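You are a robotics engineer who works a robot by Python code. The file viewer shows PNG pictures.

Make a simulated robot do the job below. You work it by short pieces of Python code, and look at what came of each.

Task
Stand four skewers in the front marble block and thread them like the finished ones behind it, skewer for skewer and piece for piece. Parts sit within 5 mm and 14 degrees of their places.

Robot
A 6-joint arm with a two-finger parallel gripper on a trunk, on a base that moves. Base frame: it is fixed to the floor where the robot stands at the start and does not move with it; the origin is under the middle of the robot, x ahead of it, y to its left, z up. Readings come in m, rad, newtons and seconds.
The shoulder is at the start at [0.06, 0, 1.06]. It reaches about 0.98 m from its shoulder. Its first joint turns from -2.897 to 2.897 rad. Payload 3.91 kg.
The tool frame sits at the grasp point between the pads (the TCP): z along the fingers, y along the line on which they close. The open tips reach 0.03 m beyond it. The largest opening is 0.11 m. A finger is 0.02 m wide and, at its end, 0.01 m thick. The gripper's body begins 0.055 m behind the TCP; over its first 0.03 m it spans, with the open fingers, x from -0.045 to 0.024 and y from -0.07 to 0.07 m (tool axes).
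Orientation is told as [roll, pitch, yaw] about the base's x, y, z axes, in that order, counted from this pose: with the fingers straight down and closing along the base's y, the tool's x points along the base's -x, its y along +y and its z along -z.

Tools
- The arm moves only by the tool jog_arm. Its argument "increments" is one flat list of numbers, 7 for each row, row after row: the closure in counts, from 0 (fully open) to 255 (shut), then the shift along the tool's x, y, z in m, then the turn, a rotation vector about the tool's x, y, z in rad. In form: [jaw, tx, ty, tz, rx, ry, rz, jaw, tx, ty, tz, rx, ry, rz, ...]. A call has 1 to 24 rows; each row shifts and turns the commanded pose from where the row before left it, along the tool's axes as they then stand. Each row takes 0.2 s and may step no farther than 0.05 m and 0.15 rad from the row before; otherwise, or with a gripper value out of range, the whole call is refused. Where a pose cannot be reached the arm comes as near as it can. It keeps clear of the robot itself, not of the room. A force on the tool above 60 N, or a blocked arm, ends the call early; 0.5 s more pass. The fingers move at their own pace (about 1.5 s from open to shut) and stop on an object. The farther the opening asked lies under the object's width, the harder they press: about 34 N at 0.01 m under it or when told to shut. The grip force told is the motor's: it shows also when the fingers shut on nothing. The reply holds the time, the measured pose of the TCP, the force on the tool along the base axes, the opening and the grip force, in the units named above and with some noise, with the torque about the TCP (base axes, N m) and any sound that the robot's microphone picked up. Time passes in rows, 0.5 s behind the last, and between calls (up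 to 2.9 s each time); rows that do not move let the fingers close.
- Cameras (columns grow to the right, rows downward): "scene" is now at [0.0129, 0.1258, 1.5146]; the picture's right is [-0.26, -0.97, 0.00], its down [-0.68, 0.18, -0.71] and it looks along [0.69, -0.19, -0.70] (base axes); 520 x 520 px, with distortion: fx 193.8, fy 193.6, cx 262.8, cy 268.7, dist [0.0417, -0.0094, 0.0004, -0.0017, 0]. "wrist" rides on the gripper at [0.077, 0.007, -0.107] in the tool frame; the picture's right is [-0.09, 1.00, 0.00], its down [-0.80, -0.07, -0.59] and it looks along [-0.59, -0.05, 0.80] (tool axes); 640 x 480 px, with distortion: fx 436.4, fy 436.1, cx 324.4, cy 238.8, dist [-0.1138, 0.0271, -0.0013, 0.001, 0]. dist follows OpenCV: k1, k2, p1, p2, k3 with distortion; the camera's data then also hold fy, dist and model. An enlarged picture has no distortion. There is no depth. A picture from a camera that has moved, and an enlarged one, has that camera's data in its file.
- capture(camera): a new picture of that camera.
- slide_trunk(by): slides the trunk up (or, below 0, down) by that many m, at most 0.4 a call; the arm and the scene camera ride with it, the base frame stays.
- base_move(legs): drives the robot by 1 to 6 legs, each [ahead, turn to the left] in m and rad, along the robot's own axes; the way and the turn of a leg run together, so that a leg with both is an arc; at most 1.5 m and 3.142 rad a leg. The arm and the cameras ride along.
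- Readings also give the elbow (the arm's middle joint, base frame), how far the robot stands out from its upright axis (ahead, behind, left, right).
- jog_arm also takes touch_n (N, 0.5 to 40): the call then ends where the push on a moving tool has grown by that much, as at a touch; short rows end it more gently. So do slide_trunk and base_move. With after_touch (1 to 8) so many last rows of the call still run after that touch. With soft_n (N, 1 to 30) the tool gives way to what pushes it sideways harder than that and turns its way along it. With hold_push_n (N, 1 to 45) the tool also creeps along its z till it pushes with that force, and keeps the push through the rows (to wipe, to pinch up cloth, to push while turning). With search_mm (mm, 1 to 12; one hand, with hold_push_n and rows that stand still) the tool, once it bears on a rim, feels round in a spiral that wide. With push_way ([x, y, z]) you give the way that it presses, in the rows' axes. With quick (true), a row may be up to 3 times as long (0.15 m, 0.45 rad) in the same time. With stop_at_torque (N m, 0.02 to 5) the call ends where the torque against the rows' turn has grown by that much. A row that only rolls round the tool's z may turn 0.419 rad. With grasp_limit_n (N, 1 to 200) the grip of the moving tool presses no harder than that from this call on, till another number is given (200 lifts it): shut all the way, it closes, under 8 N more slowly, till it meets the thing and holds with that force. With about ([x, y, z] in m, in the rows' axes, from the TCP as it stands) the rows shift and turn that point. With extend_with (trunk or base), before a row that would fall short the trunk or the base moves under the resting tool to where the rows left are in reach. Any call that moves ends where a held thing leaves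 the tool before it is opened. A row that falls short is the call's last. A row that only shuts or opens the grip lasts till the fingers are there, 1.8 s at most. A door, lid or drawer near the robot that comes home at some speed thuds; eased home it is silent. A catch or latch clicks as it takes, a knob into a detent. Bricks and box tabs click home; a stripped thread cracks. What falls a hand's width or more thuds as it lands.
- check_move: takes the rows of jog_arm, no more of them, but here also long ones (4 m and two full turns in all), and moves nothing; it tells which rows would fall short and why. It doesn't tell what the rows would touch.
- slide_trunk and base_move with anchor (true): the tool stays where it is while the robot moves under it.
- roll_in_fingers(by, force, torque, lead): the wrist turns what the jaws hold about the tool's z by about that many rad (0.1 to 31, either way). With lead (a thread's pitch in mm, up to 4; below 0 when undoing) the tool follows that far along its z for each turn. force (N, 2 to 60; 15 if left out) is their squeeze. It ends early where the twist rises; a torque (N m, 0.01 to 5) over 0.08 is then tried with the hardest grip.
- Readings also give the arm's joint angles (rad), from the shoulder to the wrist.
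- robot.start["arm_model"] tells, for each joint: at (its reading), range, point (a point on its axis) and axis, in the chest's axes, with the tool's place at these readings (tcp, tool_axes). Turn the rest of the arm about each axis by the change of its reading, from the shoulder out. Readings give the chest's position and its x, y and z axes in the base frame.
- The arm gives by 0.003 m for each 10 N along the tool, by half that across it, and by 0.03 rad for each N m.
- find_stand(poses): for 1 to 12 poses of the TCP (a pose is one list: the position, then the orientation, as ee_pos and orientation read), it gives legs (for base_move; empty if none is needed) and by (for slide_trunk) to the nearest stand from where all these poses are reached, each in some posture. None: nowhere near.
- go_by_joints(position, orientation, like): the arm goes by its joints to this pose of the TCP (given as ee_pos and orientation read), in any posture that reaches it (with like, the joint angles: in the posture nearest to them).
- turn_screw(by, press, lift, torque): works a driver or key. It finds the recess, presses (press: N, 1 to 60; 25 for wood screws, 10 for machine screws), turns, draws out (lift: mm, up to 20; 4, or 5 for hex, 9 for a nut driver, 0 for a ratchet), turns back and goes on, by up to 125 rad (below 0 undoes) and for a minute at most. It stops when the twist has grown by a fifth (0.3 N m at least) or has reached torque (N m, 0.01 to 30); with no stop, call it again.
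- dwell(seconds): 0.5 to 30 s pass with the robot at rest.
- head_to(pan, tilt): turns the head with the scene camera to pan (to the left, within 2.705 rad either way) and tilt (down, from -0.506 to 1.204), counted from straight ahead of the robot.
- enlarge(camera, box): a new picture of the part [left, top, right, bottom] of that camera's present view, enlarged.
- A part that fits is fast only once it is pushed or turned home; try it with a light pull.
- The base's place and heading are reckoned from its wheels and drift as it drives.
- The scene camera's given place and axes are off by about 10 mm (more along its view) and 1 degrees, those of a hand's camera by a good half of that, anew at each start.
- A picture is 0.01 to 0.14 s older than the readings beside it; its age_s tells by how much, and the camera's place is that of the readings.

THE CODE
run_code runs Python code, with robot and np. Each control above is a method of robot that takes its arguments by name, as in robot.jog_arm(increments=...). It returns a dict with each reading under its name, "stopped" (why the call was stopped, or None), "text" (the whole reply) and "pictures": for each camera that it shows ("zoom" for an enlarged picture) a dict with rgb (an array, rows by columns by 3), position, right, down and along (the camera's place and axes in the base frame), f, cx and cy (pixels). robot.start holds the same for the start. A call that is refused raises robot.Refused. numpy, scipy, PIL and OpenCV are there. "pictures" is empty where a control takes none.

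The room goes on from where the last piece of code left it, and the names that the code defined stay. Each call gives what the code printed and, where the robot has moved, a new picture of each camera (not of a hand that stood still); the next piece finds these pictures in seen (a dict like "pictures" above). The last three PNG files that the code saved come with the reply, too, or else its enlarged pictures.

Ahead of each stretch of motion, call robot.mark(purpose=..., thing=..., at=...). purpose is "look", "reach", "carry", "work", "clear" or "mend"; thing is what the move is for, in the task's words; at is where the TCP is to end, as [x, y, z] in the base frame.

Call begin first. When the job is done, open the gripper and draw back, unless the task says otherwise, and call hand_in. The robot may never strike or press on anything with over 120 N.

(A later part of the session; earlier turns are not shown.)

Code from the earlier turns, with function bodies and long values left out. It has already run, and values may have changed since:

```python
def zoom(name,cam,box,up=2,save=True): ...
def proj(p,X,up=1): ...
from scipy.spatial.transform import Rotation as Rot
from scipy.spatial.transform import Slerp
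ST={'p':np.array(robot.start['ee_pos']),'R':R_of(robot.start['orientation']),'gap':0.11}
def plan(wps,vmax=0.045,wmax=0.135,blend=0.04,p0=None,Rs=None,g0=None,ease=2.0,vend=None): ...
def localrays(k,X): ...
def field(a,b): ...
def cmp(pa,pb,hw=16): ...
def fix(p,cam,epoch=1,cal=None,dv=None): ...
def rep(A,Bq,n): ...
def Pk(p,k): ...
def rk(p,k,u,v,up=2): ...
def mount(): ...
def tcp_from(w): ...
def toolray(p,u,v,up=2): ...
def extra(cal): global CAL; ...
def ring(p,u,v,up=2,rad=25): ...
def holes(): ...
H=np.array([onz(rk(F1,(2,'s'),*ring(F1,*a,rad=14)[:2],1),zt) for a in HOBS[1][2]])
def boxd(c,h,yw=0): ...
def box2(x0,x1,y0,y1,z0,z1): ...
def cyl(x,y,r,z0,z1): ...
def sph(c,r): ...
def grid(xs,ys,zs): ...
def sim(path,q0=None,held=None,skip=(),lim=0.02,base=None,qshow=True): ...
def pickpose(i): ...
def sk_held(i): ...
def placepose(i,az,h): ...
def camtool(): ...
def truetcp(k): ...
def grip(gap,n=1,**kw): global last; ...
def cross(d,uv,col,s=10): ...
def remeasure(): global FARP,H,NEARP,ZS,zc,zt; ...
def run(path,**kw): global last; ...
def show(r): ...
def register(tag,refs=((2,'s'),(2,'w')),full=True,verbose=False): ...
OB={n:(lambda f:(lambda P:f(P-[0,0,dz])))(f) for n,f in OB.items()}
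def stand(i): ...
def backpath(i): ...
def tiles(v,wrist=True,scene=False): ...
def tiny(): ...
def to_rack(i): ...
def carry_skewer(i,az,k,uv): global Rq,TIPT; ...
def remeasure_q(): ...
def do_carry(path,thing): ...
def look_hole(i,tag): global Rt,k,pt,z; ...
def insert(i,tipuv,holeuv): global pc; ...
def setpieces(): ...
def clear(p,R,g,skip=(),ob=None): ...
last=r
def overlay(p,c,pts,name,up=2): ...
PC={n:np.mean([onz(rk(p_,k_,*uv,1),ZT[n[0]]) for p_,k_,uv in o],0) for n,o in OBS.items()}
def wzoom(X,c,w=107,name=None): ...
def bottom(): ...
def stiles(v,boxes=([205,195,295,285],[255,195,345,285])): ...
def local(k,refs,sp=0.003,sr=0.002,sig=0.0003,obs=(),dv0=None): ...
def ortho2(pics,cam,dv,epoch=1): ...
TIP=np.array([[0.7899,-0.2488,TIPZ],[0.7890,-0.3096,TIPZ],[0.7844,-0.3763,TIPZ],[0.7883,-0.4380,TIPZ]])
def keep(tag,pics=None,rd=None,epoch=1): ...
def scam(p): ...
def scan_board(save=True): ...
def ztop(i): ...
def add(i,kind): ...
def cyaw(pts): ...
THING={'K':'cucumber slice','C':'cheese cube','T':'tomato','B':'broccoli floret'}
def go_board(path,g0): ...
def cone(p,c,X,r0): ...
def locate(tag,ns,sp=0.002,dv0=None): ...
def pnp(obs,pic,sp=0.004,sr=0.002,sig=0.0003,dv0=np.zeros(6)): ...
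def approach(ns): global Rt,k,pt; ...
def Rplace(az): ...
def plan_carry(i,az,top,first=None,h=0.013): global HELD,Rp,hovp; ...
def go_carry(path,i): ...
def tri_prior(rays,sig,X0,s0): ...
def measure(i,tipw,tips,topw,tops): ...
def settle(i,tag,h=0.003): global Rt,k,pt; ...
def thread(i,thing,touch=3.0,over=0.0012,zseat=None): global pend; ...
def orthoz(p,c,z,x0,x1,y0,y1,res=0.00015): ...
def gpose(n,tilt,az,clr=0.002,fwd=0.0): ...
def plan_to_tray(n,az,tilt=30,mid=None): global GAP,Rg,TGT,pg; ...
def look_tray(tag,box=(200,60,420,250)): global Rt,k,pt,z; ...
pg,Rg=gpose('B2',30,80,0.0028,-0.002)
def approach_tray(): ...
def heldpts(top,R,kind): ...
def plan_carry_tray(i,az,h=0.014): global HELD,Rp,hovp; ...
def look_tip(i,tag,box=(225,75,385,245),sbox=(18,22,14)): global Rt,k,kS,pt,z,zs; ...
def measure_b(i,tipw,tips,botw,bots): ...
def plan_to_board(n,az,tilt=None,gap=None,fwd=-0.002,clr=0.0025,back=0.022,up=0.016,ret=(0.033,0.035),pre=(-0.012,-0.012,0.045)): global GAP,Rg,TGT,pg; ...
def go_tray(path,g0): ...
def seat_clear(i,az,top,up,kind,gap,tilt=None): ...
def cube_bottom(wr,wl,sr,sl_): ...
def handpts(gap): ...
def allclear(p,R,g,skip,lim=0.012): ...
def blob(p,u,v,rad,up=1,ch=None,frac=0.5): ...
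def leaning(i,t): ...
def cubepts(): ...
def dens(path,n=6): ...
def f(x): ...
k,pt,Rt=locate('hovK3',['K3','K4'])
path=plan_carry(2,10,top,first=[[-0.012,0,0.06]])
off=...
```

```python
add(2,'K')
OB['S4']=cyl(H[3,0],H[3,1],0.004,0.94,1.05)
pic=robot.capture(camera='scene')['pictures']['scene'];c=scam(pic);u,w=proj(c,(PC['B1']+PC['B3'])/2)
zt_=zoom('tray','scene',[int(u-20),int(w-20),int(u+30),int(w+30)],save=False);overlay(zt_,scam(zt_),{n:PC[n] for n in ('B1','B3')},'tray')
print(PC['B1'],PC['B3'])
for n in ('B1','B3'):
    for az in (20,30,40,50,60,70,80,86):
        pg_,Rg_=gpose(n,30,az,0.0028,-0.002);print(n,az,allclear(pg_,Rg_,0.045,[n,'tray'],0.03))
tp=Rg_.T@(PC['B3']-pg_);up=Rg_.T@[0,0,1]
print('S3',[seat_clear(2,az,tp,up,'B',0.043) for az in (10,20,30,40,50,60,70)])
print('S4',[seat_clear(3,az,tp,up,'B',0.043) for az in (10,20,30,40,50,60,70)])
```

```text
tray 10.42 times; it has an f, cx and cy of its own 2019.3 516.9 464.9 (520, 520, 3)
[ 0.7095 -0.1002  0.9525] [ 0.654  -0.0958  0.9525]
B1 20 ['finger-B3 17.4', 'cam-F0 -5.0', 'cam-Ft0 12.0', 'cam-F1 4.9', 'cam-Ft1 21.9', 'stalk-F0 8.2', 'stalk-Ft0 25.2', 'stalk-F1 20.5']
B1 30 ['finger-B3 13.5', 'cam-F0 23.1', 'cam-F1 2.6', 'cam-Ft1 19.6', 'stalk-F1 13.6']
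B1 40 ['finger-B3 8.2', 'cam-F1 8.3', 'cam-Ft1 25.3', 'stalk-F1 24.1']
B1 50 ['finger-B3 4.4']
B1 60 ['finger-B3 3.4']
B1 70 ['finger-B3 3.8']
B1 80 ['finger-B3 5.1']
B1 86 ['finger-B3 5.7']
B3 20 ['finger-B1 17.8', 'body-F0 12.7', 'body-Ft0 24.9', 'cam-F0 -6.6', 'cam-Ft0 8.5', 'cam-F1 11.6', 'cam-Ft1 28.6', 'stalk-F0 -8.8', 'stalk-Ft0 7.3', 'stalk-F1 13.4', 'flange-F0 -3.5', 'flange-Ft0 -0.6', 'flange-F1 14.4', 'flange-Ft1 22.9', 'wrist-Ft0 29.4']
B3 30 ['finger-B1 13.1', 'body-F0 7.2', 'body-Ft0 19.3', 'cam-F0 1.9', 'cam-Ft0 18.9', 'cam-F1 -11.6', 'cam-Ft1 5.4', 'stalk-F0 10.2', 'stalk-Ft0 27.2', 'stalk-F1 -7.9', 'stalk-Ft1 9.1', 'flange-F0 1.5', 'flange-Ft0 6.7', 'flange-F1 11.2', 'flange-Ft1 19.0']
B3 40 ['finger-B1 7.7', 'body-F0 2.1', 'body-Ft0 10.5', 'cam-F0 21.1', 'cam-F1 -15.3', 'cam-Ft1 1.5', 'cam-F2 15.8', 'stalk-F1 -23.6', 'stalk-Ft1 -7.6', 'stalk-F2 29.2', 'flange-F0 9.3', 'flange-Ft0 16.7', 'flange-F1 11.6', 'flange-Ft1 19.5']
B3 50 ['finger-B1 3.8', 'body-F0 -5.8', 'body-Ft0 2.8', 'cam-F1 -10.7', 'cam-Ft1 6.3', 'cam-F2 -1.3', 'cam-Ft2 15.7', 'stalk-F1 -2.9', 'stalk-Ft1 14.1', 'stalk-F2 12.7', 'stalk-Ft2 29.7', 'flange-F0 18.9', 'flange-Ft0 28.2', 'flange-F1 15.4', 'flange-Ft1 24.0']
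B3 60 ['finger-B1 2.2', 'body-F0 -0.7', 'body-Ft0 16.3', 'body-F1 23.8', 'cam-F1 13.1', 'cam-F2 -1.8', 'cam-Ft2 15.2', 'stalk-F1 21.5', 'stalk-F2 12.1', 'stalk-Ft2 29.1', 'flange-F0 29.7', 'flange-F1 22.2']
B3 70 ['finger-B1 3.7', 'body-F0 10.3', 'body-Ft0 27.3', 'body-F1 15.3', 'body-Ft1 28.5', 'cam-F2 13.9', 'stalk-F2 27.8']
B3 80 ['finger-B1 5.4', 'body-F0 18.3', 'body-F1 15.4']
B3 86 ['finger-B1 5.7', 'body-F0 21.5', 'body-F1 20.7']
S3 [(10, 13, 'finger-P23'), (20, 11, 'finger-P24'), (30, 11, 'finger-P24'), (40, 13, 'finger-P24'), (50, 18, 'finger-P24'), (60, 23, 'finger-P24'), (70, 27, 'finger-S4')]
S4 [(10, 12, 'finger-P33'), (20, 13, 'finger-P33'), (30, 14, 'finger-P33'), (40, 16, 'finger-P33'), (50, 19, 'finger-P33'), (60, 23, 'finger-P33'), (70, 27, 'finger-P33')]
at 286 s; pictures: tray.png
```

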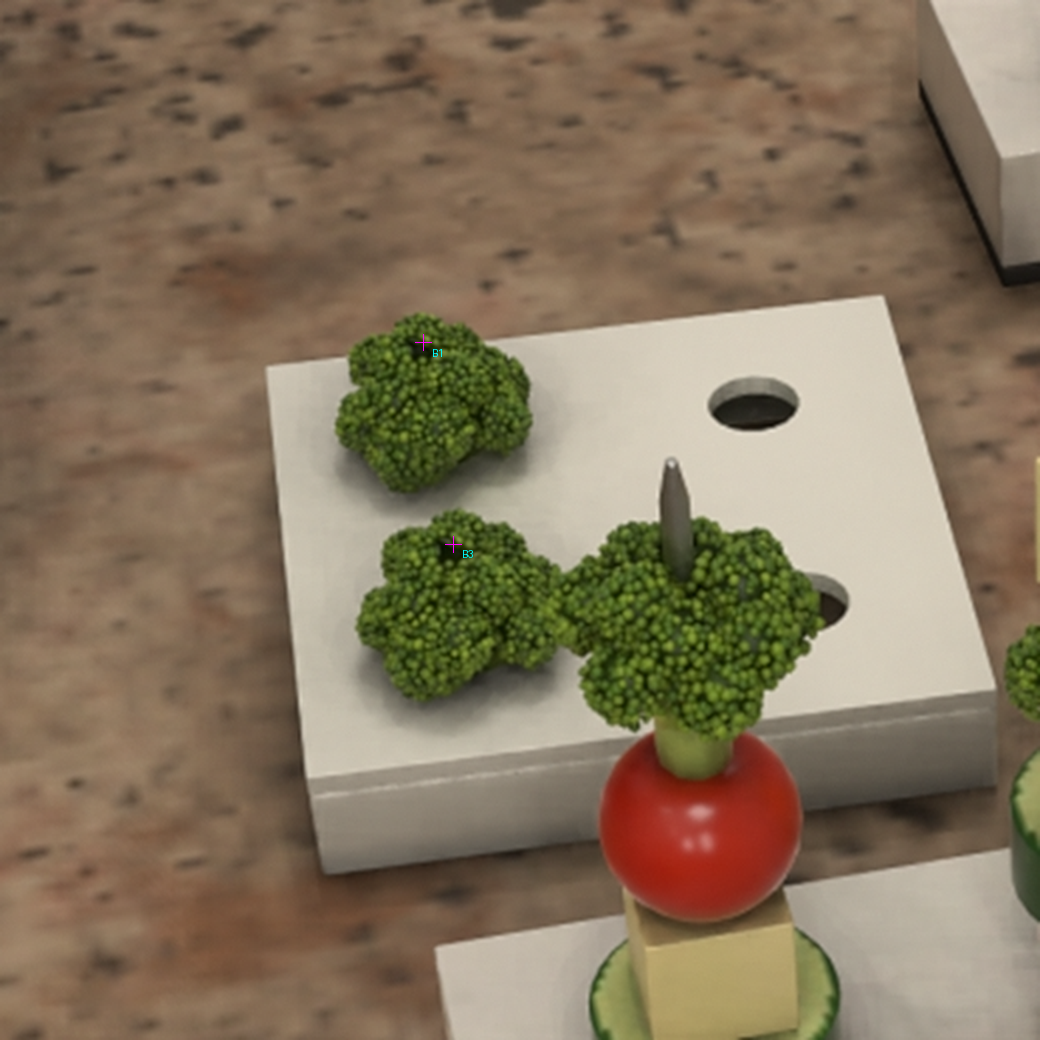

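```python
path,g0=plan_to_tray('B1',80)
path,g0=plan_to_tray('B1',80,mid=(0.70,-0.24,1.075))
print(np.round([p for p,_,_ in path],3))
```

```text
14 rows; ik 0.0 | close: finger-P33 3@0, finger-P23 10@0, finger-P32 11@0, finger-P24 14@0, finger-P42 14@0, finger-B3 18@13, finger-B1 18@13, finger-S4 19@0, finger-S3 19@0, finger-P22 20@0
   q end [ 0.1   0.27  0.    1.7   0.57  1.19 -1.72] max step [0.05 0.06 0.   0.04 0.02 0.07 0.09] travel [0.4 0.3 0.  0.2 0.1 0.6 0.7] 
final: 6 rows; ik 0.0 | close: finger-tray 2@5, finger-B1 5@4, finger-B3 5@5, finger-counter 24@5
   q end [ 0.08  0.3   0.    1.76  0.59  1.11 -1.75] max step [0.01 0.01 0.   0.01 0.01 0.02 0.01] travel [0.  0.  0.  0.1 0.  0.1 0. ] 
14 rows; ik 0.0 | close: finger-P33 3@0, finger-P23 10@0, finger-P32 11@0, finger-P24 14@0, finger-P42 14@0, finger-B3 18@13, finger-B1 18@13, finger-S4 19@0, finger-S3 19@0, finger-P22 20@0
   q end [ 0.1   0.27  0.    1.7   0.57  1.19 -1.72] max step [0.05 0.06 0.   0.04 0.02 0.07 0.08] travel [0.4 0.3 0.  0.2 0.1 0.6 0.7] 
final: 6 rows; ik 0.0 | close: finger-tray 2@5, finger-B1 5@4, finger-B3 5@5, finger-counter 24@5
   q end [ 0.08  0.3   0.    1.76  0.59  1.11 -1.75] max step [0.01 0.01 0.   0.01 0.01 0.02 0.01] travel [0.  0.  0.  0.1 0.  0.1 0. ] 
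[[ 0.769 -0.379  1.022]
 [ 0.745 -0.382  1.043]
 [ 0.731 -0.36   1.054]
 [ 0.723 -0.329  1.059]
 [ 0.715 -0.297  1.065]
 [ 0.707 -0.266  1.07 ]
 [ 0.703 -0.238  1.071]
 [ 0.702 -0.212  1.067]
 [ 0.703 -0.187  1.061]
 [ 0.704 -0.162  1.055]
 [ 0.706 -0.139  1.046]
 [ 0.706 -0.124  1.029]
 [ 0.706 -0.12   1.008]
 [ 0.706 -0.118  1.001]]
at 286 s; pictures: none, as the robot has not moved
```

```python
r=go_tray(path,g0);look_tray('hovB1')
```

```text
t 286.6 pos [ 0.7787 -0.3771  1.0162] err mm [1.8 0.4 1.6] rot [0.5 0.5 0.6] F [0.2, 0.5, 0.1] gap 0.0445 0.1 q [0.459, 0.304, 0.0, 1.66, 0.621, 0.707, -1.03] chest z 0.9111 stop None
    ['mean force: [-0.02, -0.15, 0.24]']
t 289.8 pos [ 0.708  -0.1175  1.0007] err mm [1.7 0.8 0.1] rot [-5.8 -0.7 -2.3] F [0.5, 0.6, -0.2] gap 0.0445 0.2 q [0.091, 0.267, 0.0, 1.702, 0.562, 1.187, -1.71] chest z 0.9111 stop None
(57, 'w') 130 pts med 0.03 dv [ 1.13 -2.22 -0.8   0.42 -0.01 -0.48] sd [0.17 0.15 0.18 0.93 0.39 0.49]
true-cmd [ 2.1453 -2.5548 -0.2842] [-6.5184 -1.7812 -3.1282] top in tool [ 5.8573  2.7587 51.6783]
hovB1 2.46 times; it has an f, cx and cy of its own 1073.4 357.1 451.9 (480, 640, 3)
at 290 s; pictures: scene, wrist, hovB1.png
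```

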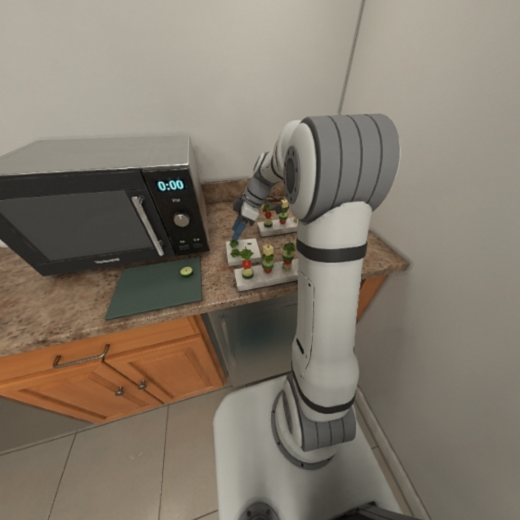

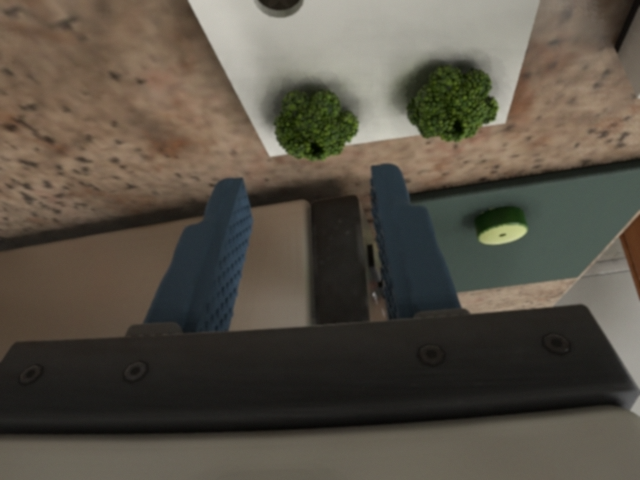

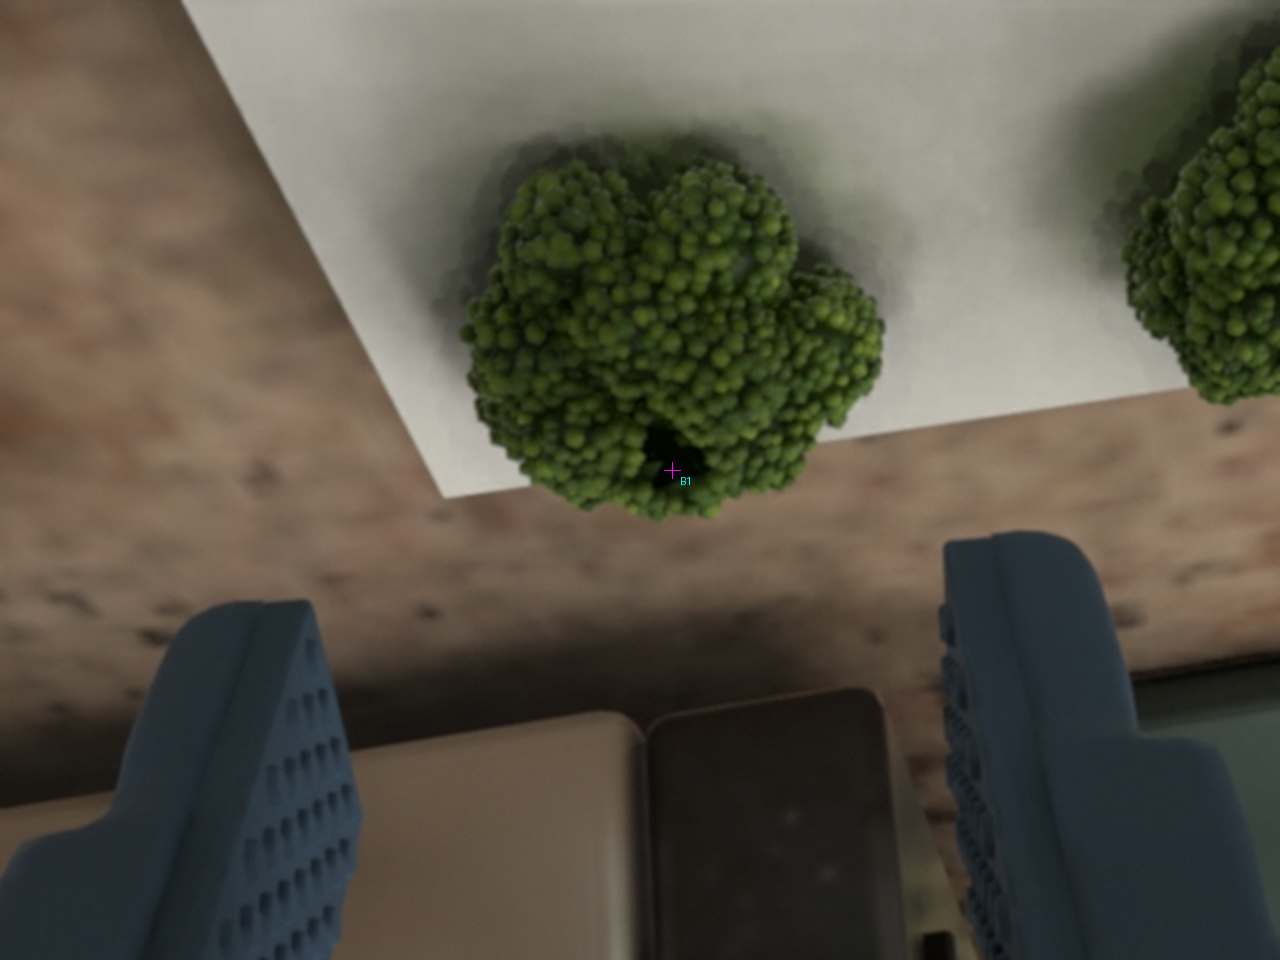

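```python
approach_tray()
```

```text
t 291.1 pos [ 0.708  -0.1044  0.9651] err mm [-0.1  4.  -0.2] rot [ 3.  -2.3 -4.3] F [0.1, -0.6, 0.8] gap 0.0445 0.1 q [0.068, 0.291, 0.0, 1.768, 0.595, 1.1, -1.749] chest z 0.9111 stop None
(58, 'w') 77 pts med 0.03 dv [ 0.67 -2.63  0.41 -0.58 -0.52 -0.92] sd [0.17 0.12 0.17 0.94 0.4  0.56]
true-cmd [-0.2749  0.841   0.24  ] [ 2.4277 -3.2834 -3.9759] top in tool [ 0.0076 -0.3502 15.0577]
atB1 3.64 times; it has an f, cx and cy of its own 1590.5 373.8 420.4 (480, 640, 3)
at 291 s; pictures: scene, wrist, atB1.png
```

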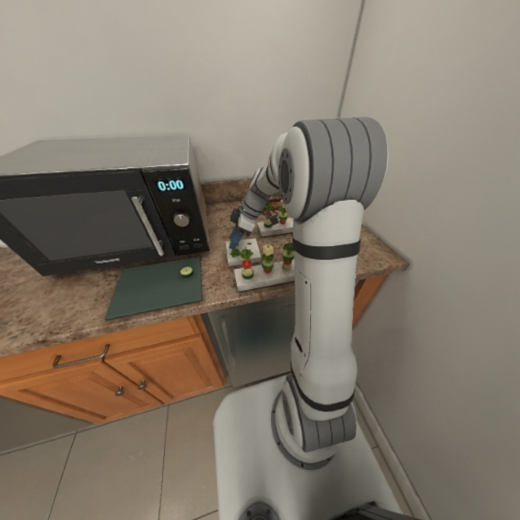

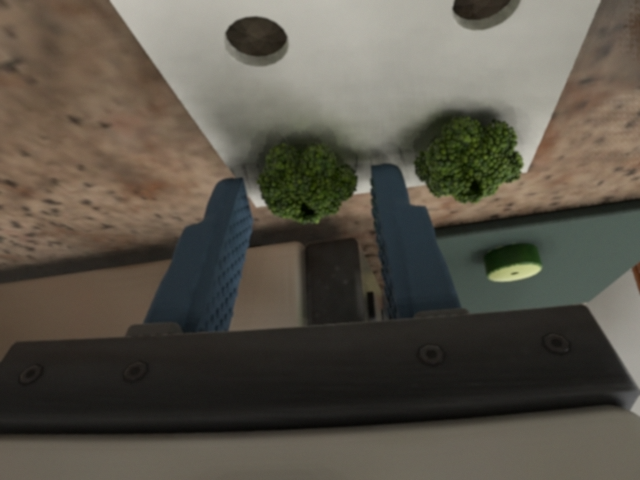

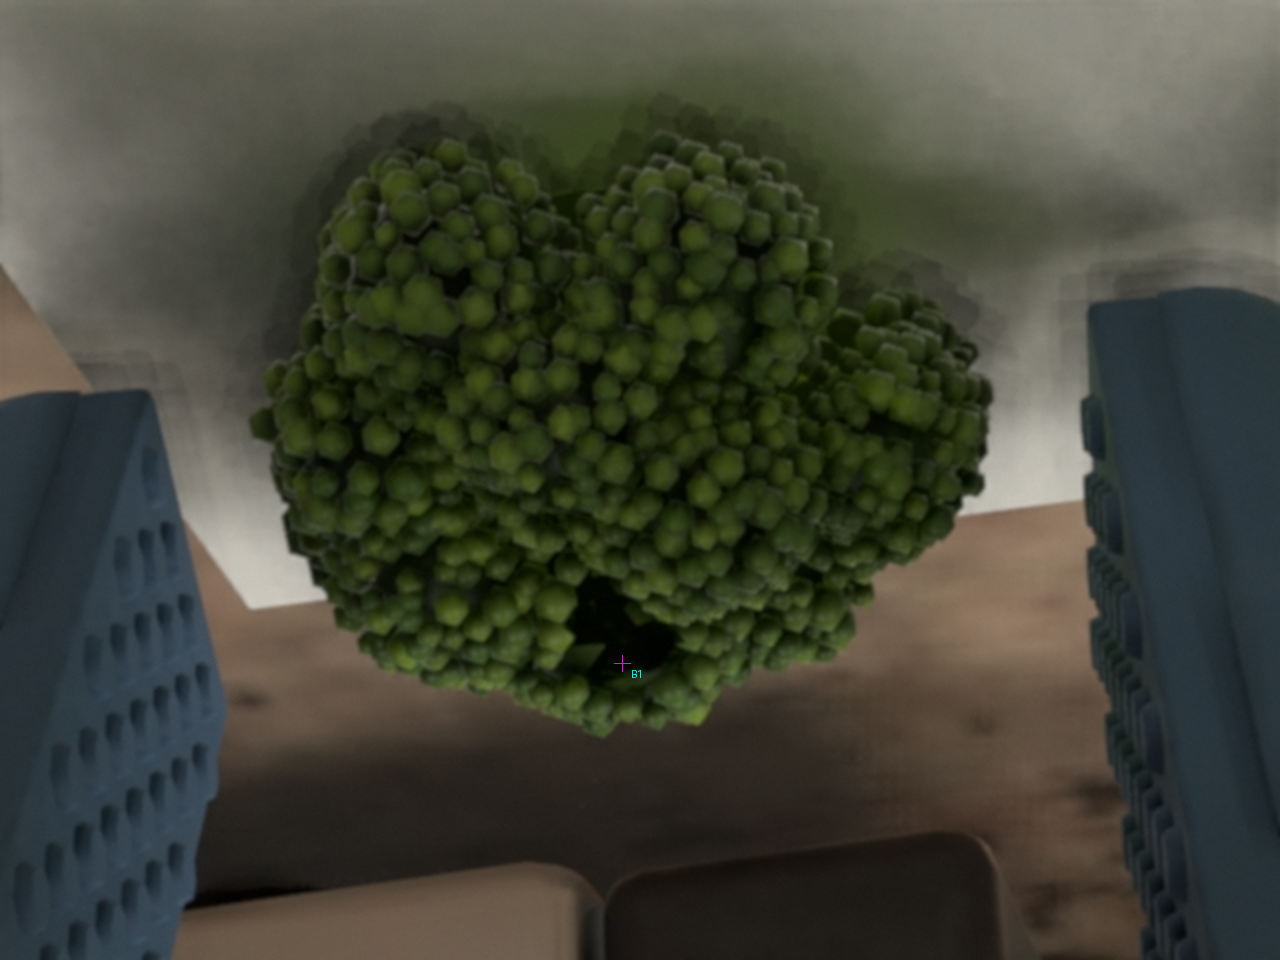

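```python
path=plan_carry_tray(2,50)
print(np.round([p for p,_,_ in path],3))
```

```text
15 rows; ik 0.0 | close: held-tray -10@0, finger-tray 7@0, finger-B3 11@0, held-counter 13@0, held-S3 14@14, finger-S1 15@7, held-P14 19@7, finger-P14 19@7
   q end [ 0.5   0.52  0.    1.02  0.52  1.5  -1.39] max step [0.05 0.05 0.   0.1  0.01 0.06 0.06] travel [0.4 0.3 0.  0.8 0.1 0.5 0.4] 
[[ 0.708 -0.108  0.971]
 [ 0.708 -0.108  0.987]
 [ 0.709 -0.111  1.012]
 [ 0.715 -0.135  1.029]
 [ 0.723 -0.163  1.044]
 [ 0.731 -0.191  1.058]
 [ 0.738 -0.219  1.072]
 [ 0.746 -0.247  1.086]
 [ 0.754 -0.275  1.101]
 [ 0.762 -0.303  1.115]
 [ 0.77  -0.332  1.125]
 [ 0.777 -0.358  1.127]
 [ 0.782 -0.377  1.124]
 [ 0.783 -0.381  1.116]
 [ 0.783 -0.381  1.112]]
at 291 s; pictures: none, as the robot has not moved
```

```python
r=go_carry(path,2)
look_tip(2,'tipB1',(225,60,385,235))
```

```text
t 292.8 pos [ 0.7083 -0.1042  0.9651] err mm [ 0.5  3.4 -0.4] rot [-0.4  1.2  8.7] F [-0.1, 0.0, 0.1] gap 0.0333 9.8 q [0.068, 0.295, 0.0, 1.765, 0.595, 1.105, -1.756] chest z 0.9111 stop None
    ['mean force: [-0.02, -0.06, -0.04]']
t 296.2 pos [ 0.7856 -0.3785  1.1131] err mm [2.2 3.  0.7] rot [2.3 5.1 4.8] F [-0.7, 0.3, 0.2] gap 0.0333 10.0 q [0.496, 0.518, 0.0, 1.019, 0.517, 1.506, -1.386] chest z 0.9111 stop None
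(59, 'w') 341 pts med 0.07 dv [-0.12 -1.83 -0.98 -1.17 -0.31 -0.79] sd [0.21 0.16 0.2  0.43 0.56 0.36]
true-cmd [ 1.5491  1.2426 -1.269 ] [3.1162 6.1291 3.9493]
tipB1 2.67 times; it has an f, cx and cy of its own 1167.3 373.7 490.1 (480, 640, 3)
{'tip': array([643., 211.]), 'top': array([661., 849.]), 'bot': array([643., 393.])} bot-tip mm [ 2.2292  1.4122 13.7202]
(59, 's') 349 pts med 0.01 dv [ 0.11  0.15  0.56 -0.02 -0.11  0.39] sd [0.17 0.25 0.32 0.37 0.29 0.2 ]
tipB1s 14.50 times; it has an f, cx and cy of its own 2809.6 -262.4 1393.5 (520, 520, 3)
{'tip': array([557., 673.]), 'top': array([591., 277.]), 'bot': array([554., 562.])}
at 296 s; pictures: scene, wrist, tipB1.png, tipB1s.png
```

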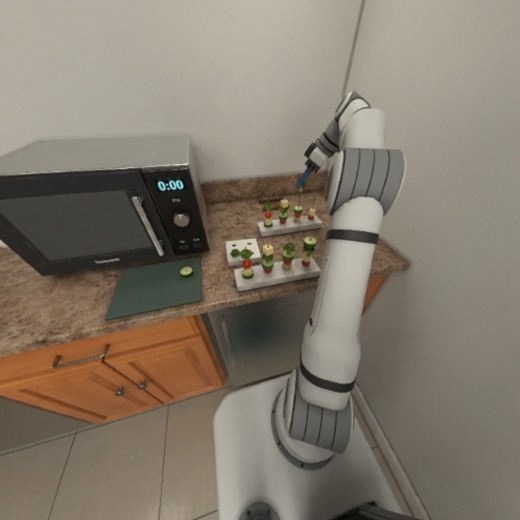

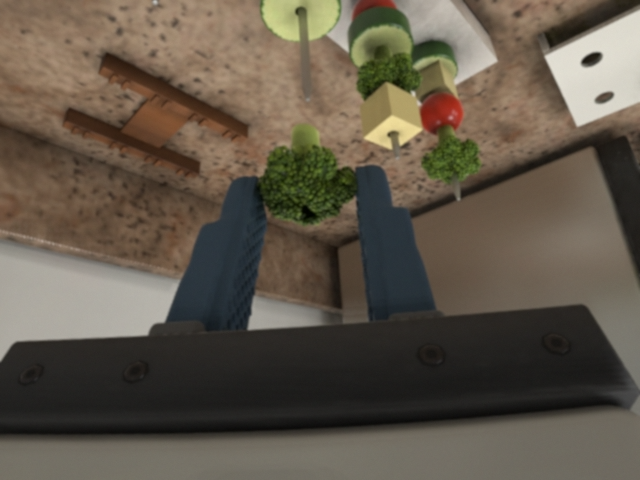

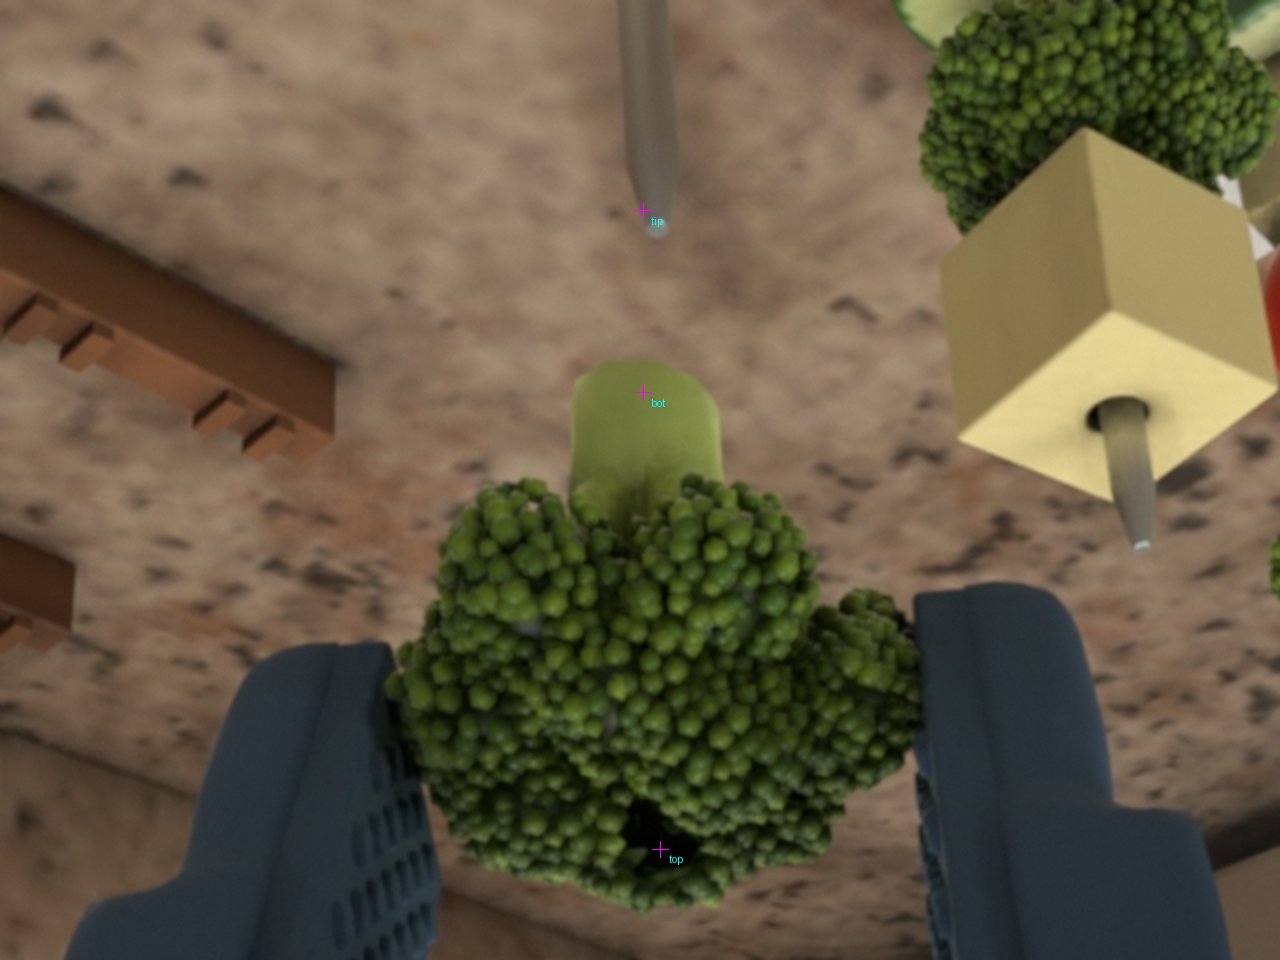

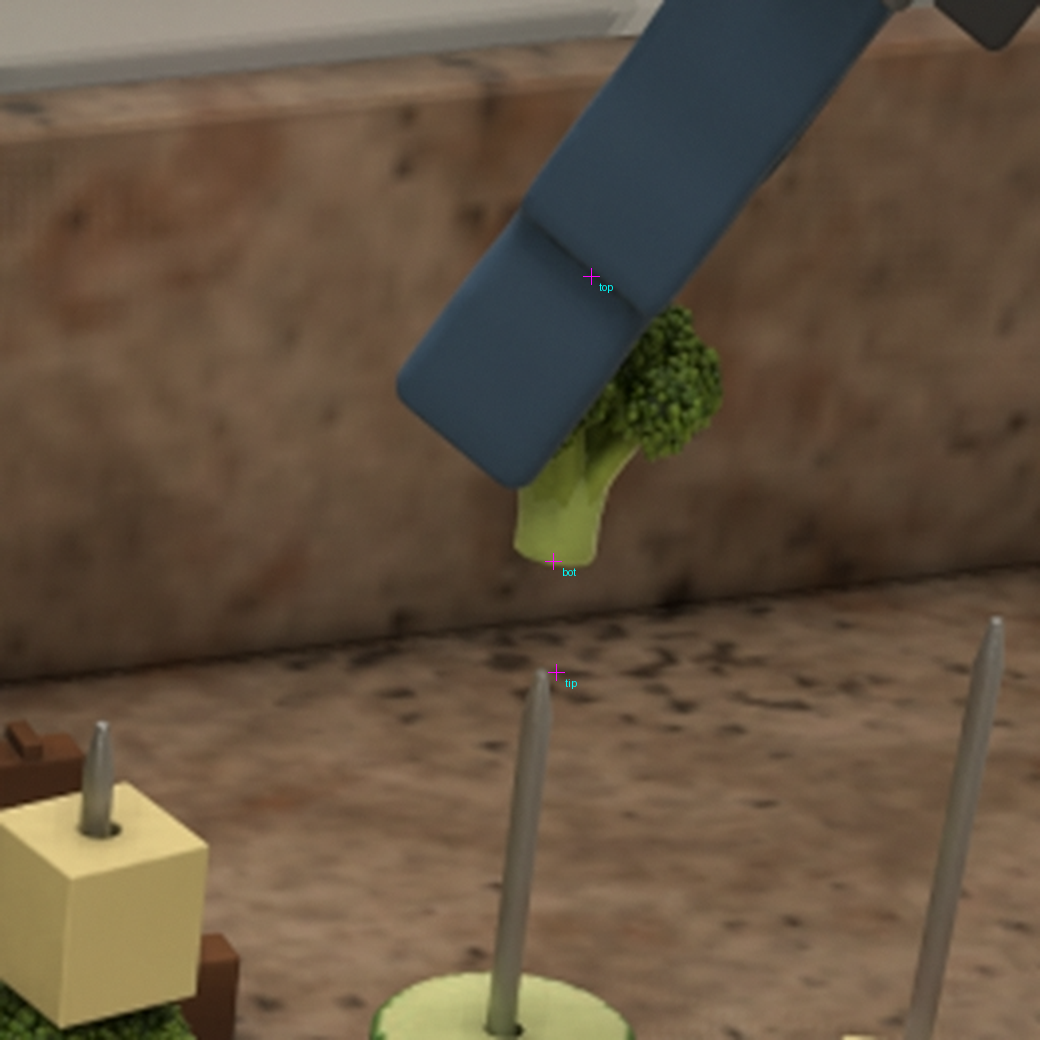

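```python
measure_b(2,(656,228),(542,674),(646,407),(555.5,551))
```

```text
tip [ 0.7879 -0.3738  1.0489] [0.08 0.16] lean [0.6326 1.8611]
bot in tool [17.1985  0.2254 44.4035] [0.06 0.07] was [17.7984  0.0993 45.6623]
bot-tip mm [ 1.4323 -0.4577 15.1862]
at 296 s; pictures: none, as the robot has not moved
```

```python
r=thread(2,'broccoli floret')
```

```text
5 rows; ik 0.0 | close: finger-S3 13@4
t 299.6 pos [ 0.7834 -0.3807  1.0481] err mm [0.5 0.9 1.6] rot [-0.3 -0.3  1.4] F [0.3, 0.5, 1.1] gap 0.0333 9.7 q [0.499, 0.508, 0.0, 1.213, 0.529, 1.351, -1.482] chest z 0.9111 stop None
above seat mm [ 0.   0.  -1.2] [0.5205 0.9175 0.4443]
at 300 s; pictures: scene, wrist
```

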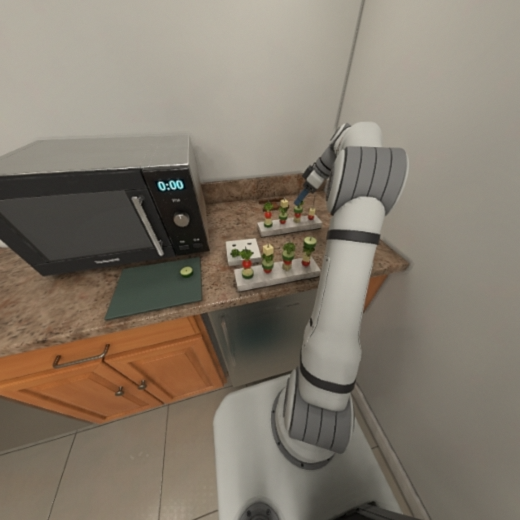

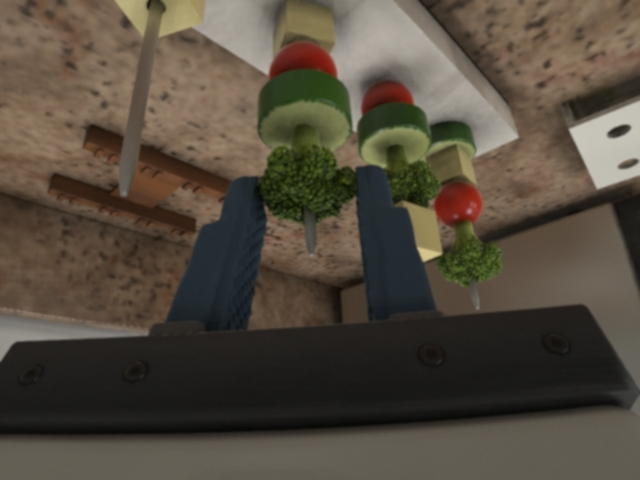

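```python
add(2,'B')
path,g0=plan_to_tray('B3',86)
print(np.round([p for p,_,_ in path],3))
path,g0=plan_to_tray('B3',86,mid=(0.69,-0.26,1.085))
print(np.round([p for p,_,_ in path],3))
```

```text
12 rows; ik 0.0 | close: finger-P34 2@0, finger-S3 9@2, finger-S4 9@1, finger-B3 18@11, finger-P33 22@0, body-F1 23@11, finger-P24 25@0
   q end [ 0.1   0.16  0.    1.84  0.56  1.22 -1.83] max step [0.08 0.08 0.   0.13 0.01 0.06 0.06] travel [0.5 0.4 0.  0.7 0.  0.3 0.3] 
final: 6 rows; ik 0.0 | close: finger-tray 2@5, finger-B3 5@4, body-F1 21@5, body-F0 22@4, finger-counter 24@5
   q end [ 0.08  0.2   0.    1.9   0.59  1.13 -1.86] max step [0.01 0.01 0.   0.02 0.01 0.02 0.01] travel [0.  0.  0.  0.1 0.  0.1 0. ] 
[[ 0.778 -0.388  1.054]
 [ 0.762 -0.405  1.074]
 [ 0.743 -0.383  1.078]
 [ 0.724 -0.344  1.074]
 [ 0.705 -0.305  1.07 ]
 [ 0.688 -0.266  1.065]
 [ 0.676 -0.224  1.06 ]
 [ 0.667 -0.183  1.054]
 [ 0.657 -0.141  1.048]
 [ 0.653 -0.12   1.029]
 [ 0.653 -0.115  1.008]
 [ 0.653 -0.114  1.001]]
12 rows; ik 0.0 | close: finger-P34 2@0, finger-S4 9@1, finger-S3 11@2, finger-B3 18@11, finger-P33 22@0, body-F1 23@11, finger-P24 25@0
   q end [ 0.1   0.16  0.    1.84  0.56  1.22 -1.83] max step [0.08 0.08 0.   0.11 0.01 0.06 0.05] travel [0.5 0.4 0.  0.7 0.  0.3 0.3] 
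final: 6 rows; ik 0.0 | close: finger-tray 2@5, finger-B3 5@4, body-F1 21@5, body-F0 22@4, finger-counter 24@5
   q end [ 0.08  0.2   0.    1.9   0.59  1.13 -1.86] max step [0.01 0.01 0.   0.02 0.01 0.02 0.01] travel [0.  0.  0.  0.1 0.  0.1 0. ] 
[[ 0.778 -0.388  1.054]
 [ 0.762 -0.405  1.074]
 [ 0.744 -0.381  1.082]
 [ 0.726 -0.342  1.083]
 [ 0.708 -0.302  1.084]
 [ 0.692 -0.262  1.082]
 [ 0.68  -0.221  1.074]
 [ 0.669 -0.181  1.062]
 [ 0.658 -0.141  1.05 ]
 [ 0.653 -0.12   1.029]
 [ 0.653 -0.115  1.008]
 [ 0.653 -0.114  1.001]]
at 300 s; pictures: none, as the robot has not moved
```

```python
def plan_to_tray2(n,az,ret,mid,tilt=30):
    global pg,Rg,GAP,TGT
    GAP=0.045;TGT=n;pg,Rg=gpose(n,tilt,az,0.0028,-0.002);hov=pg-Rg[:,2]*0.02+[0,0,0.018]
    p,R=ST['p'],ST['R'];g0=last['finger_gap']+0.010;hz=R[:,2]*[1,1,0];hz/=np.linalg.norm(hz);sl=Slerp([0,1],Rot.from_matrix([R,Rg]))
    a=p-hz*ret[0]+[0,0,ret[1]]
    path=plan([(a,R,g0),(np.array(mid),sl(.5).as_matrix(),GAP),(hov+[0,-0.008,0.045],Rg,GAP),(hov,Rg,GAP)],blend=[0.015,0.04,0.03],g0=g0,vend=3)
    q=sim(path,lim=0.025)
    return path,g0
path,g0=plan_to_tray2('B3',86,(0.018,0.056),(0.70,-0.27,1.095))
print(np.round([p for p,_,_ in path],3))
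```

```text
12 rows; ik 0.0 | close: finger-P34 2@0, finger-S3 18@0, finger-B3 18@11, finger-P24 20@0, finger-S4 21@0, body-F1 23@11
   q end [ 0.1   0.16  0.    1.84  0.56  1.22 -1.83] max step [0.08 0.08 0.   0.13 0.01 0.08 0.07] travel [0.5 0.4 0.  0.8 0.  0.4 0.4] 
[[ 0.781 -0.384  1.057]
 [ 0.774 -0.392  1.088]
 [ 0.758 -0.371  1.101]
 [ 0.736 -0.334  1.099]
 [ 0.715 -0.296  1.096]
 [ 0.697 -0.258  1.09 ]
 [ 0.684 -0.218  1.078]
 [ 0.671 -0.179  1.065]
 [ 0.659 -0.14   1.051]
 [ 0.653 -0.12   1.029]
 [ 0.653 -0.115  1.008]
 [ 0.653 -0.114  1.001]]
at 300 s; pictures: none, as the robot has not moved
```

```python
r=go_tray(path,g0);look_tray('hovB3')
```

```text
t 300.1 pos [ 0.7835 -0.3807  1.0478] err mm [0.6 0.9 1.3] rot [-0.3 -0.3  1.4] F [0.0, -0.3, -0.2] gap 0.0432 0.0 q [0.499, 0.508, 0.0, 1.213, 0.529, 1.351, -1.482] chest z 0.9111 stop None
    ['mean force: [0.15, 0.28, 0.1]']
t 303.0 pos [ 0.6532 -0.1129  0.9996] err mm [ 0.5  1.2 -1. ] rot [-5.9 -3.9 -1.5] F [-0.7, 0.2, 0.2] gap 0.0443 0.0 q [0.091, 0.161, 0.0, 1.845, 0.559, 1.204, -1.82] chest z 0.9111 stop None
(60, 'w') 72 pts med 0.04 dv [ 0.7  -1.65  0.81 -0.52  1.15 -0.15] sd [0.18 0.1  0.13 0.52 0.45 0.5 ]
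true-cmd [ 1.1373 -0.6835 -0.3185] [-6.697  -3.6638 -1.9752] top in tool [ 7.1596  1.4166 50.8933]
hovB3 2.46 times; it has an f, cx and cy of its own 1073.4 357.1 451.9 (480, 640, 3)
at 303 s; pictures: scene, wrist, hovB3.png
```

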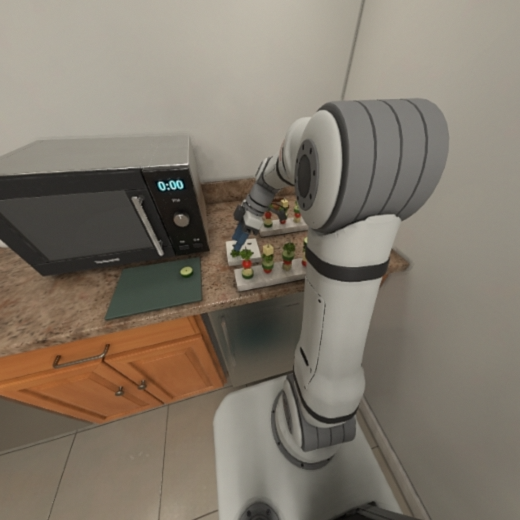

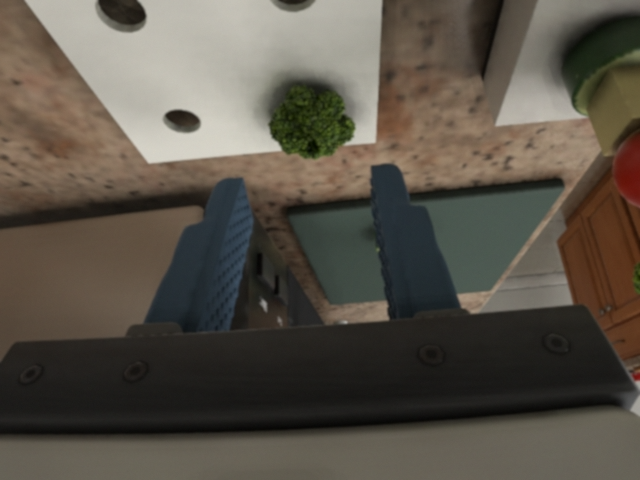

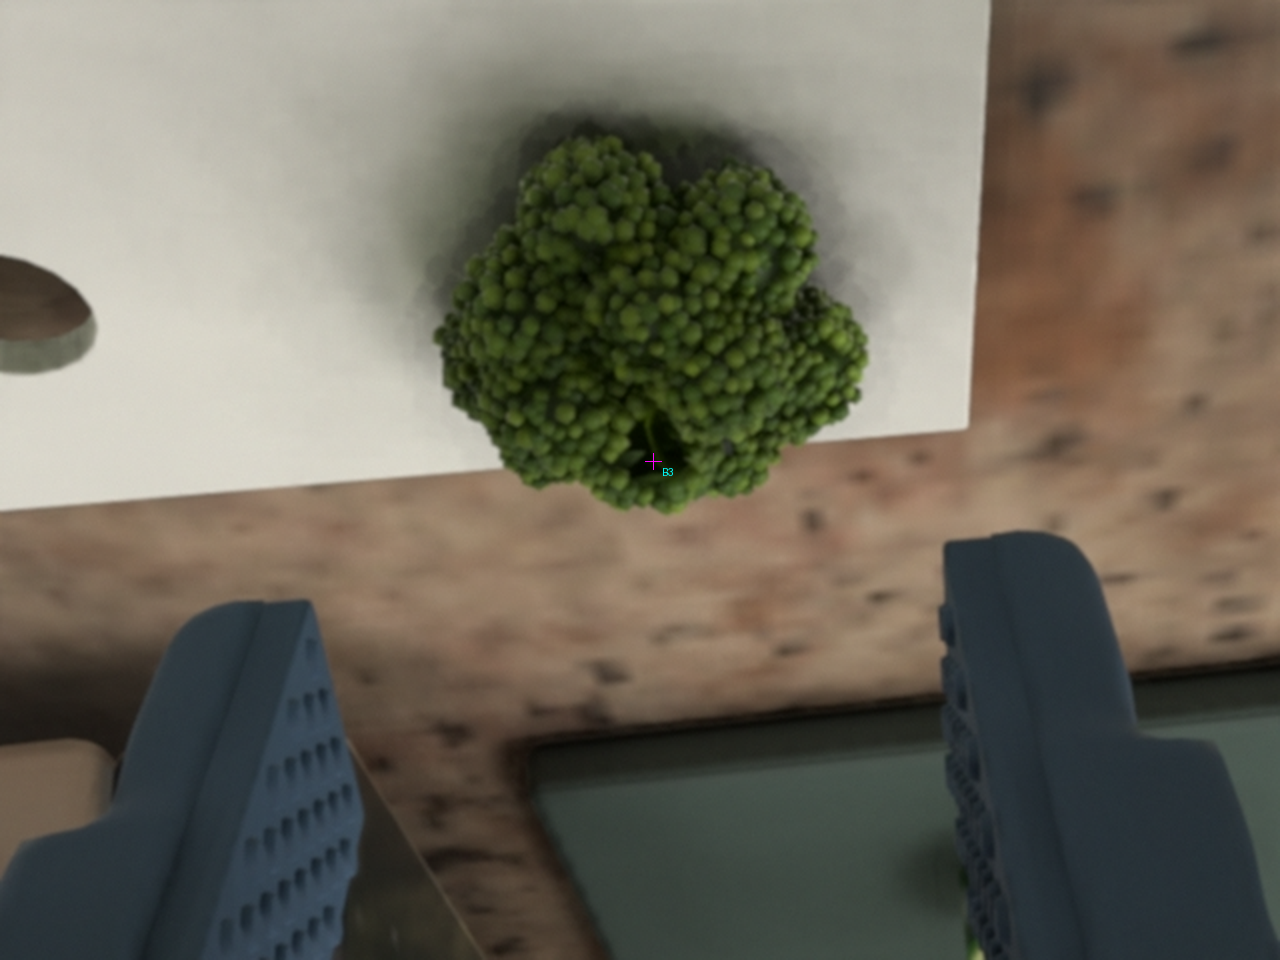

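```python
approach_tray()
tp=Rt.T@(PC['B3']-pt);up=Rt.T@[0,0,1]
print([seat_clear(3,az,tp*[1,0,1],up,'B',0.043) for az in (20,30,40,50,60)])
path=plan_carry_tray(3,50)
print(np.round([p for p,_,_ in path],3))
```

```text
t 304.2 pos [ 0.6526 -0.1002  0.9662] err mm [-0.8  3.9  0.9] rot [3.6 3.2 7. ] F [0.2, 0.0, -0.8] gap 0.0443 0.1 q [0.072, 0.195, 0.0, 1.902, 0.59, 1.129, -1.868] chest z 0.9111 stop None
(61, 'w') 30 pts med 0.03 dv [ 1.56 -3.65  0.6  -0.5  -1.63 -0.46] sd [0.27 0.17 0.29 1.39 0.57 0.88]
true-cmd [-0.2398 -0.6654  0.2963] [3.8612 2.0281 6.5648] top in tool [-1.2134 -0.2819 15.8386]
atB3 3.64 times; it has an f, cx and cy of its own 1590.5 373.8 420.4 (480, 640, 3)
[(20, 8, 'finger-P34'), (30, 8, 'finger-P34'), (40, 11, 'finger-P34'), (50, 15, 'finger-P34'), (60, 20, 'finger-P34')]
17 rows; ik 0.0 | close: held-tray -10@0, finger-tray 7@0, held-counter 13@0, held-S4 14@16
   q end [ 0.59  0.64  0.    0.82  0.53  1.62 -1.43] max step [0.06 0.07 0.   0.14 0.01 0.06 0.08] travel [0.5 0.5 0.  1.2 0.1 0.6 0.5] 
[[ 0.653 -0.105  0.971]
 [ 0.653 -0.105  0.988]
 [ 0.655 -0.109  1.012]
 [ 0.664 -0.133  1.027]
 [ 0.675 -0.162  1.038]
 [ 0.686 -0.191  1.05 ]
 [ 0.697 -0.22   1.061]
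 [ 0.708 -0.249  1.072]
 [ 0.719 -0.278  1.084]
 [ 0.73  -0.307  1.095]
 [ 0.741 -0.336  1.106]
 [ 0.752 -0.365  1.118]
 [ 0.763 -0.395  1.126]
 [ 0.772 -0.421  1.127]
 [ 0.779 -0.439  1.124]
 [ 0.781 -0.444  1.117]
 [ 0.781 -0.444  1.112]]
at 304 s; pictures: scene, wrist, atB3.png
```

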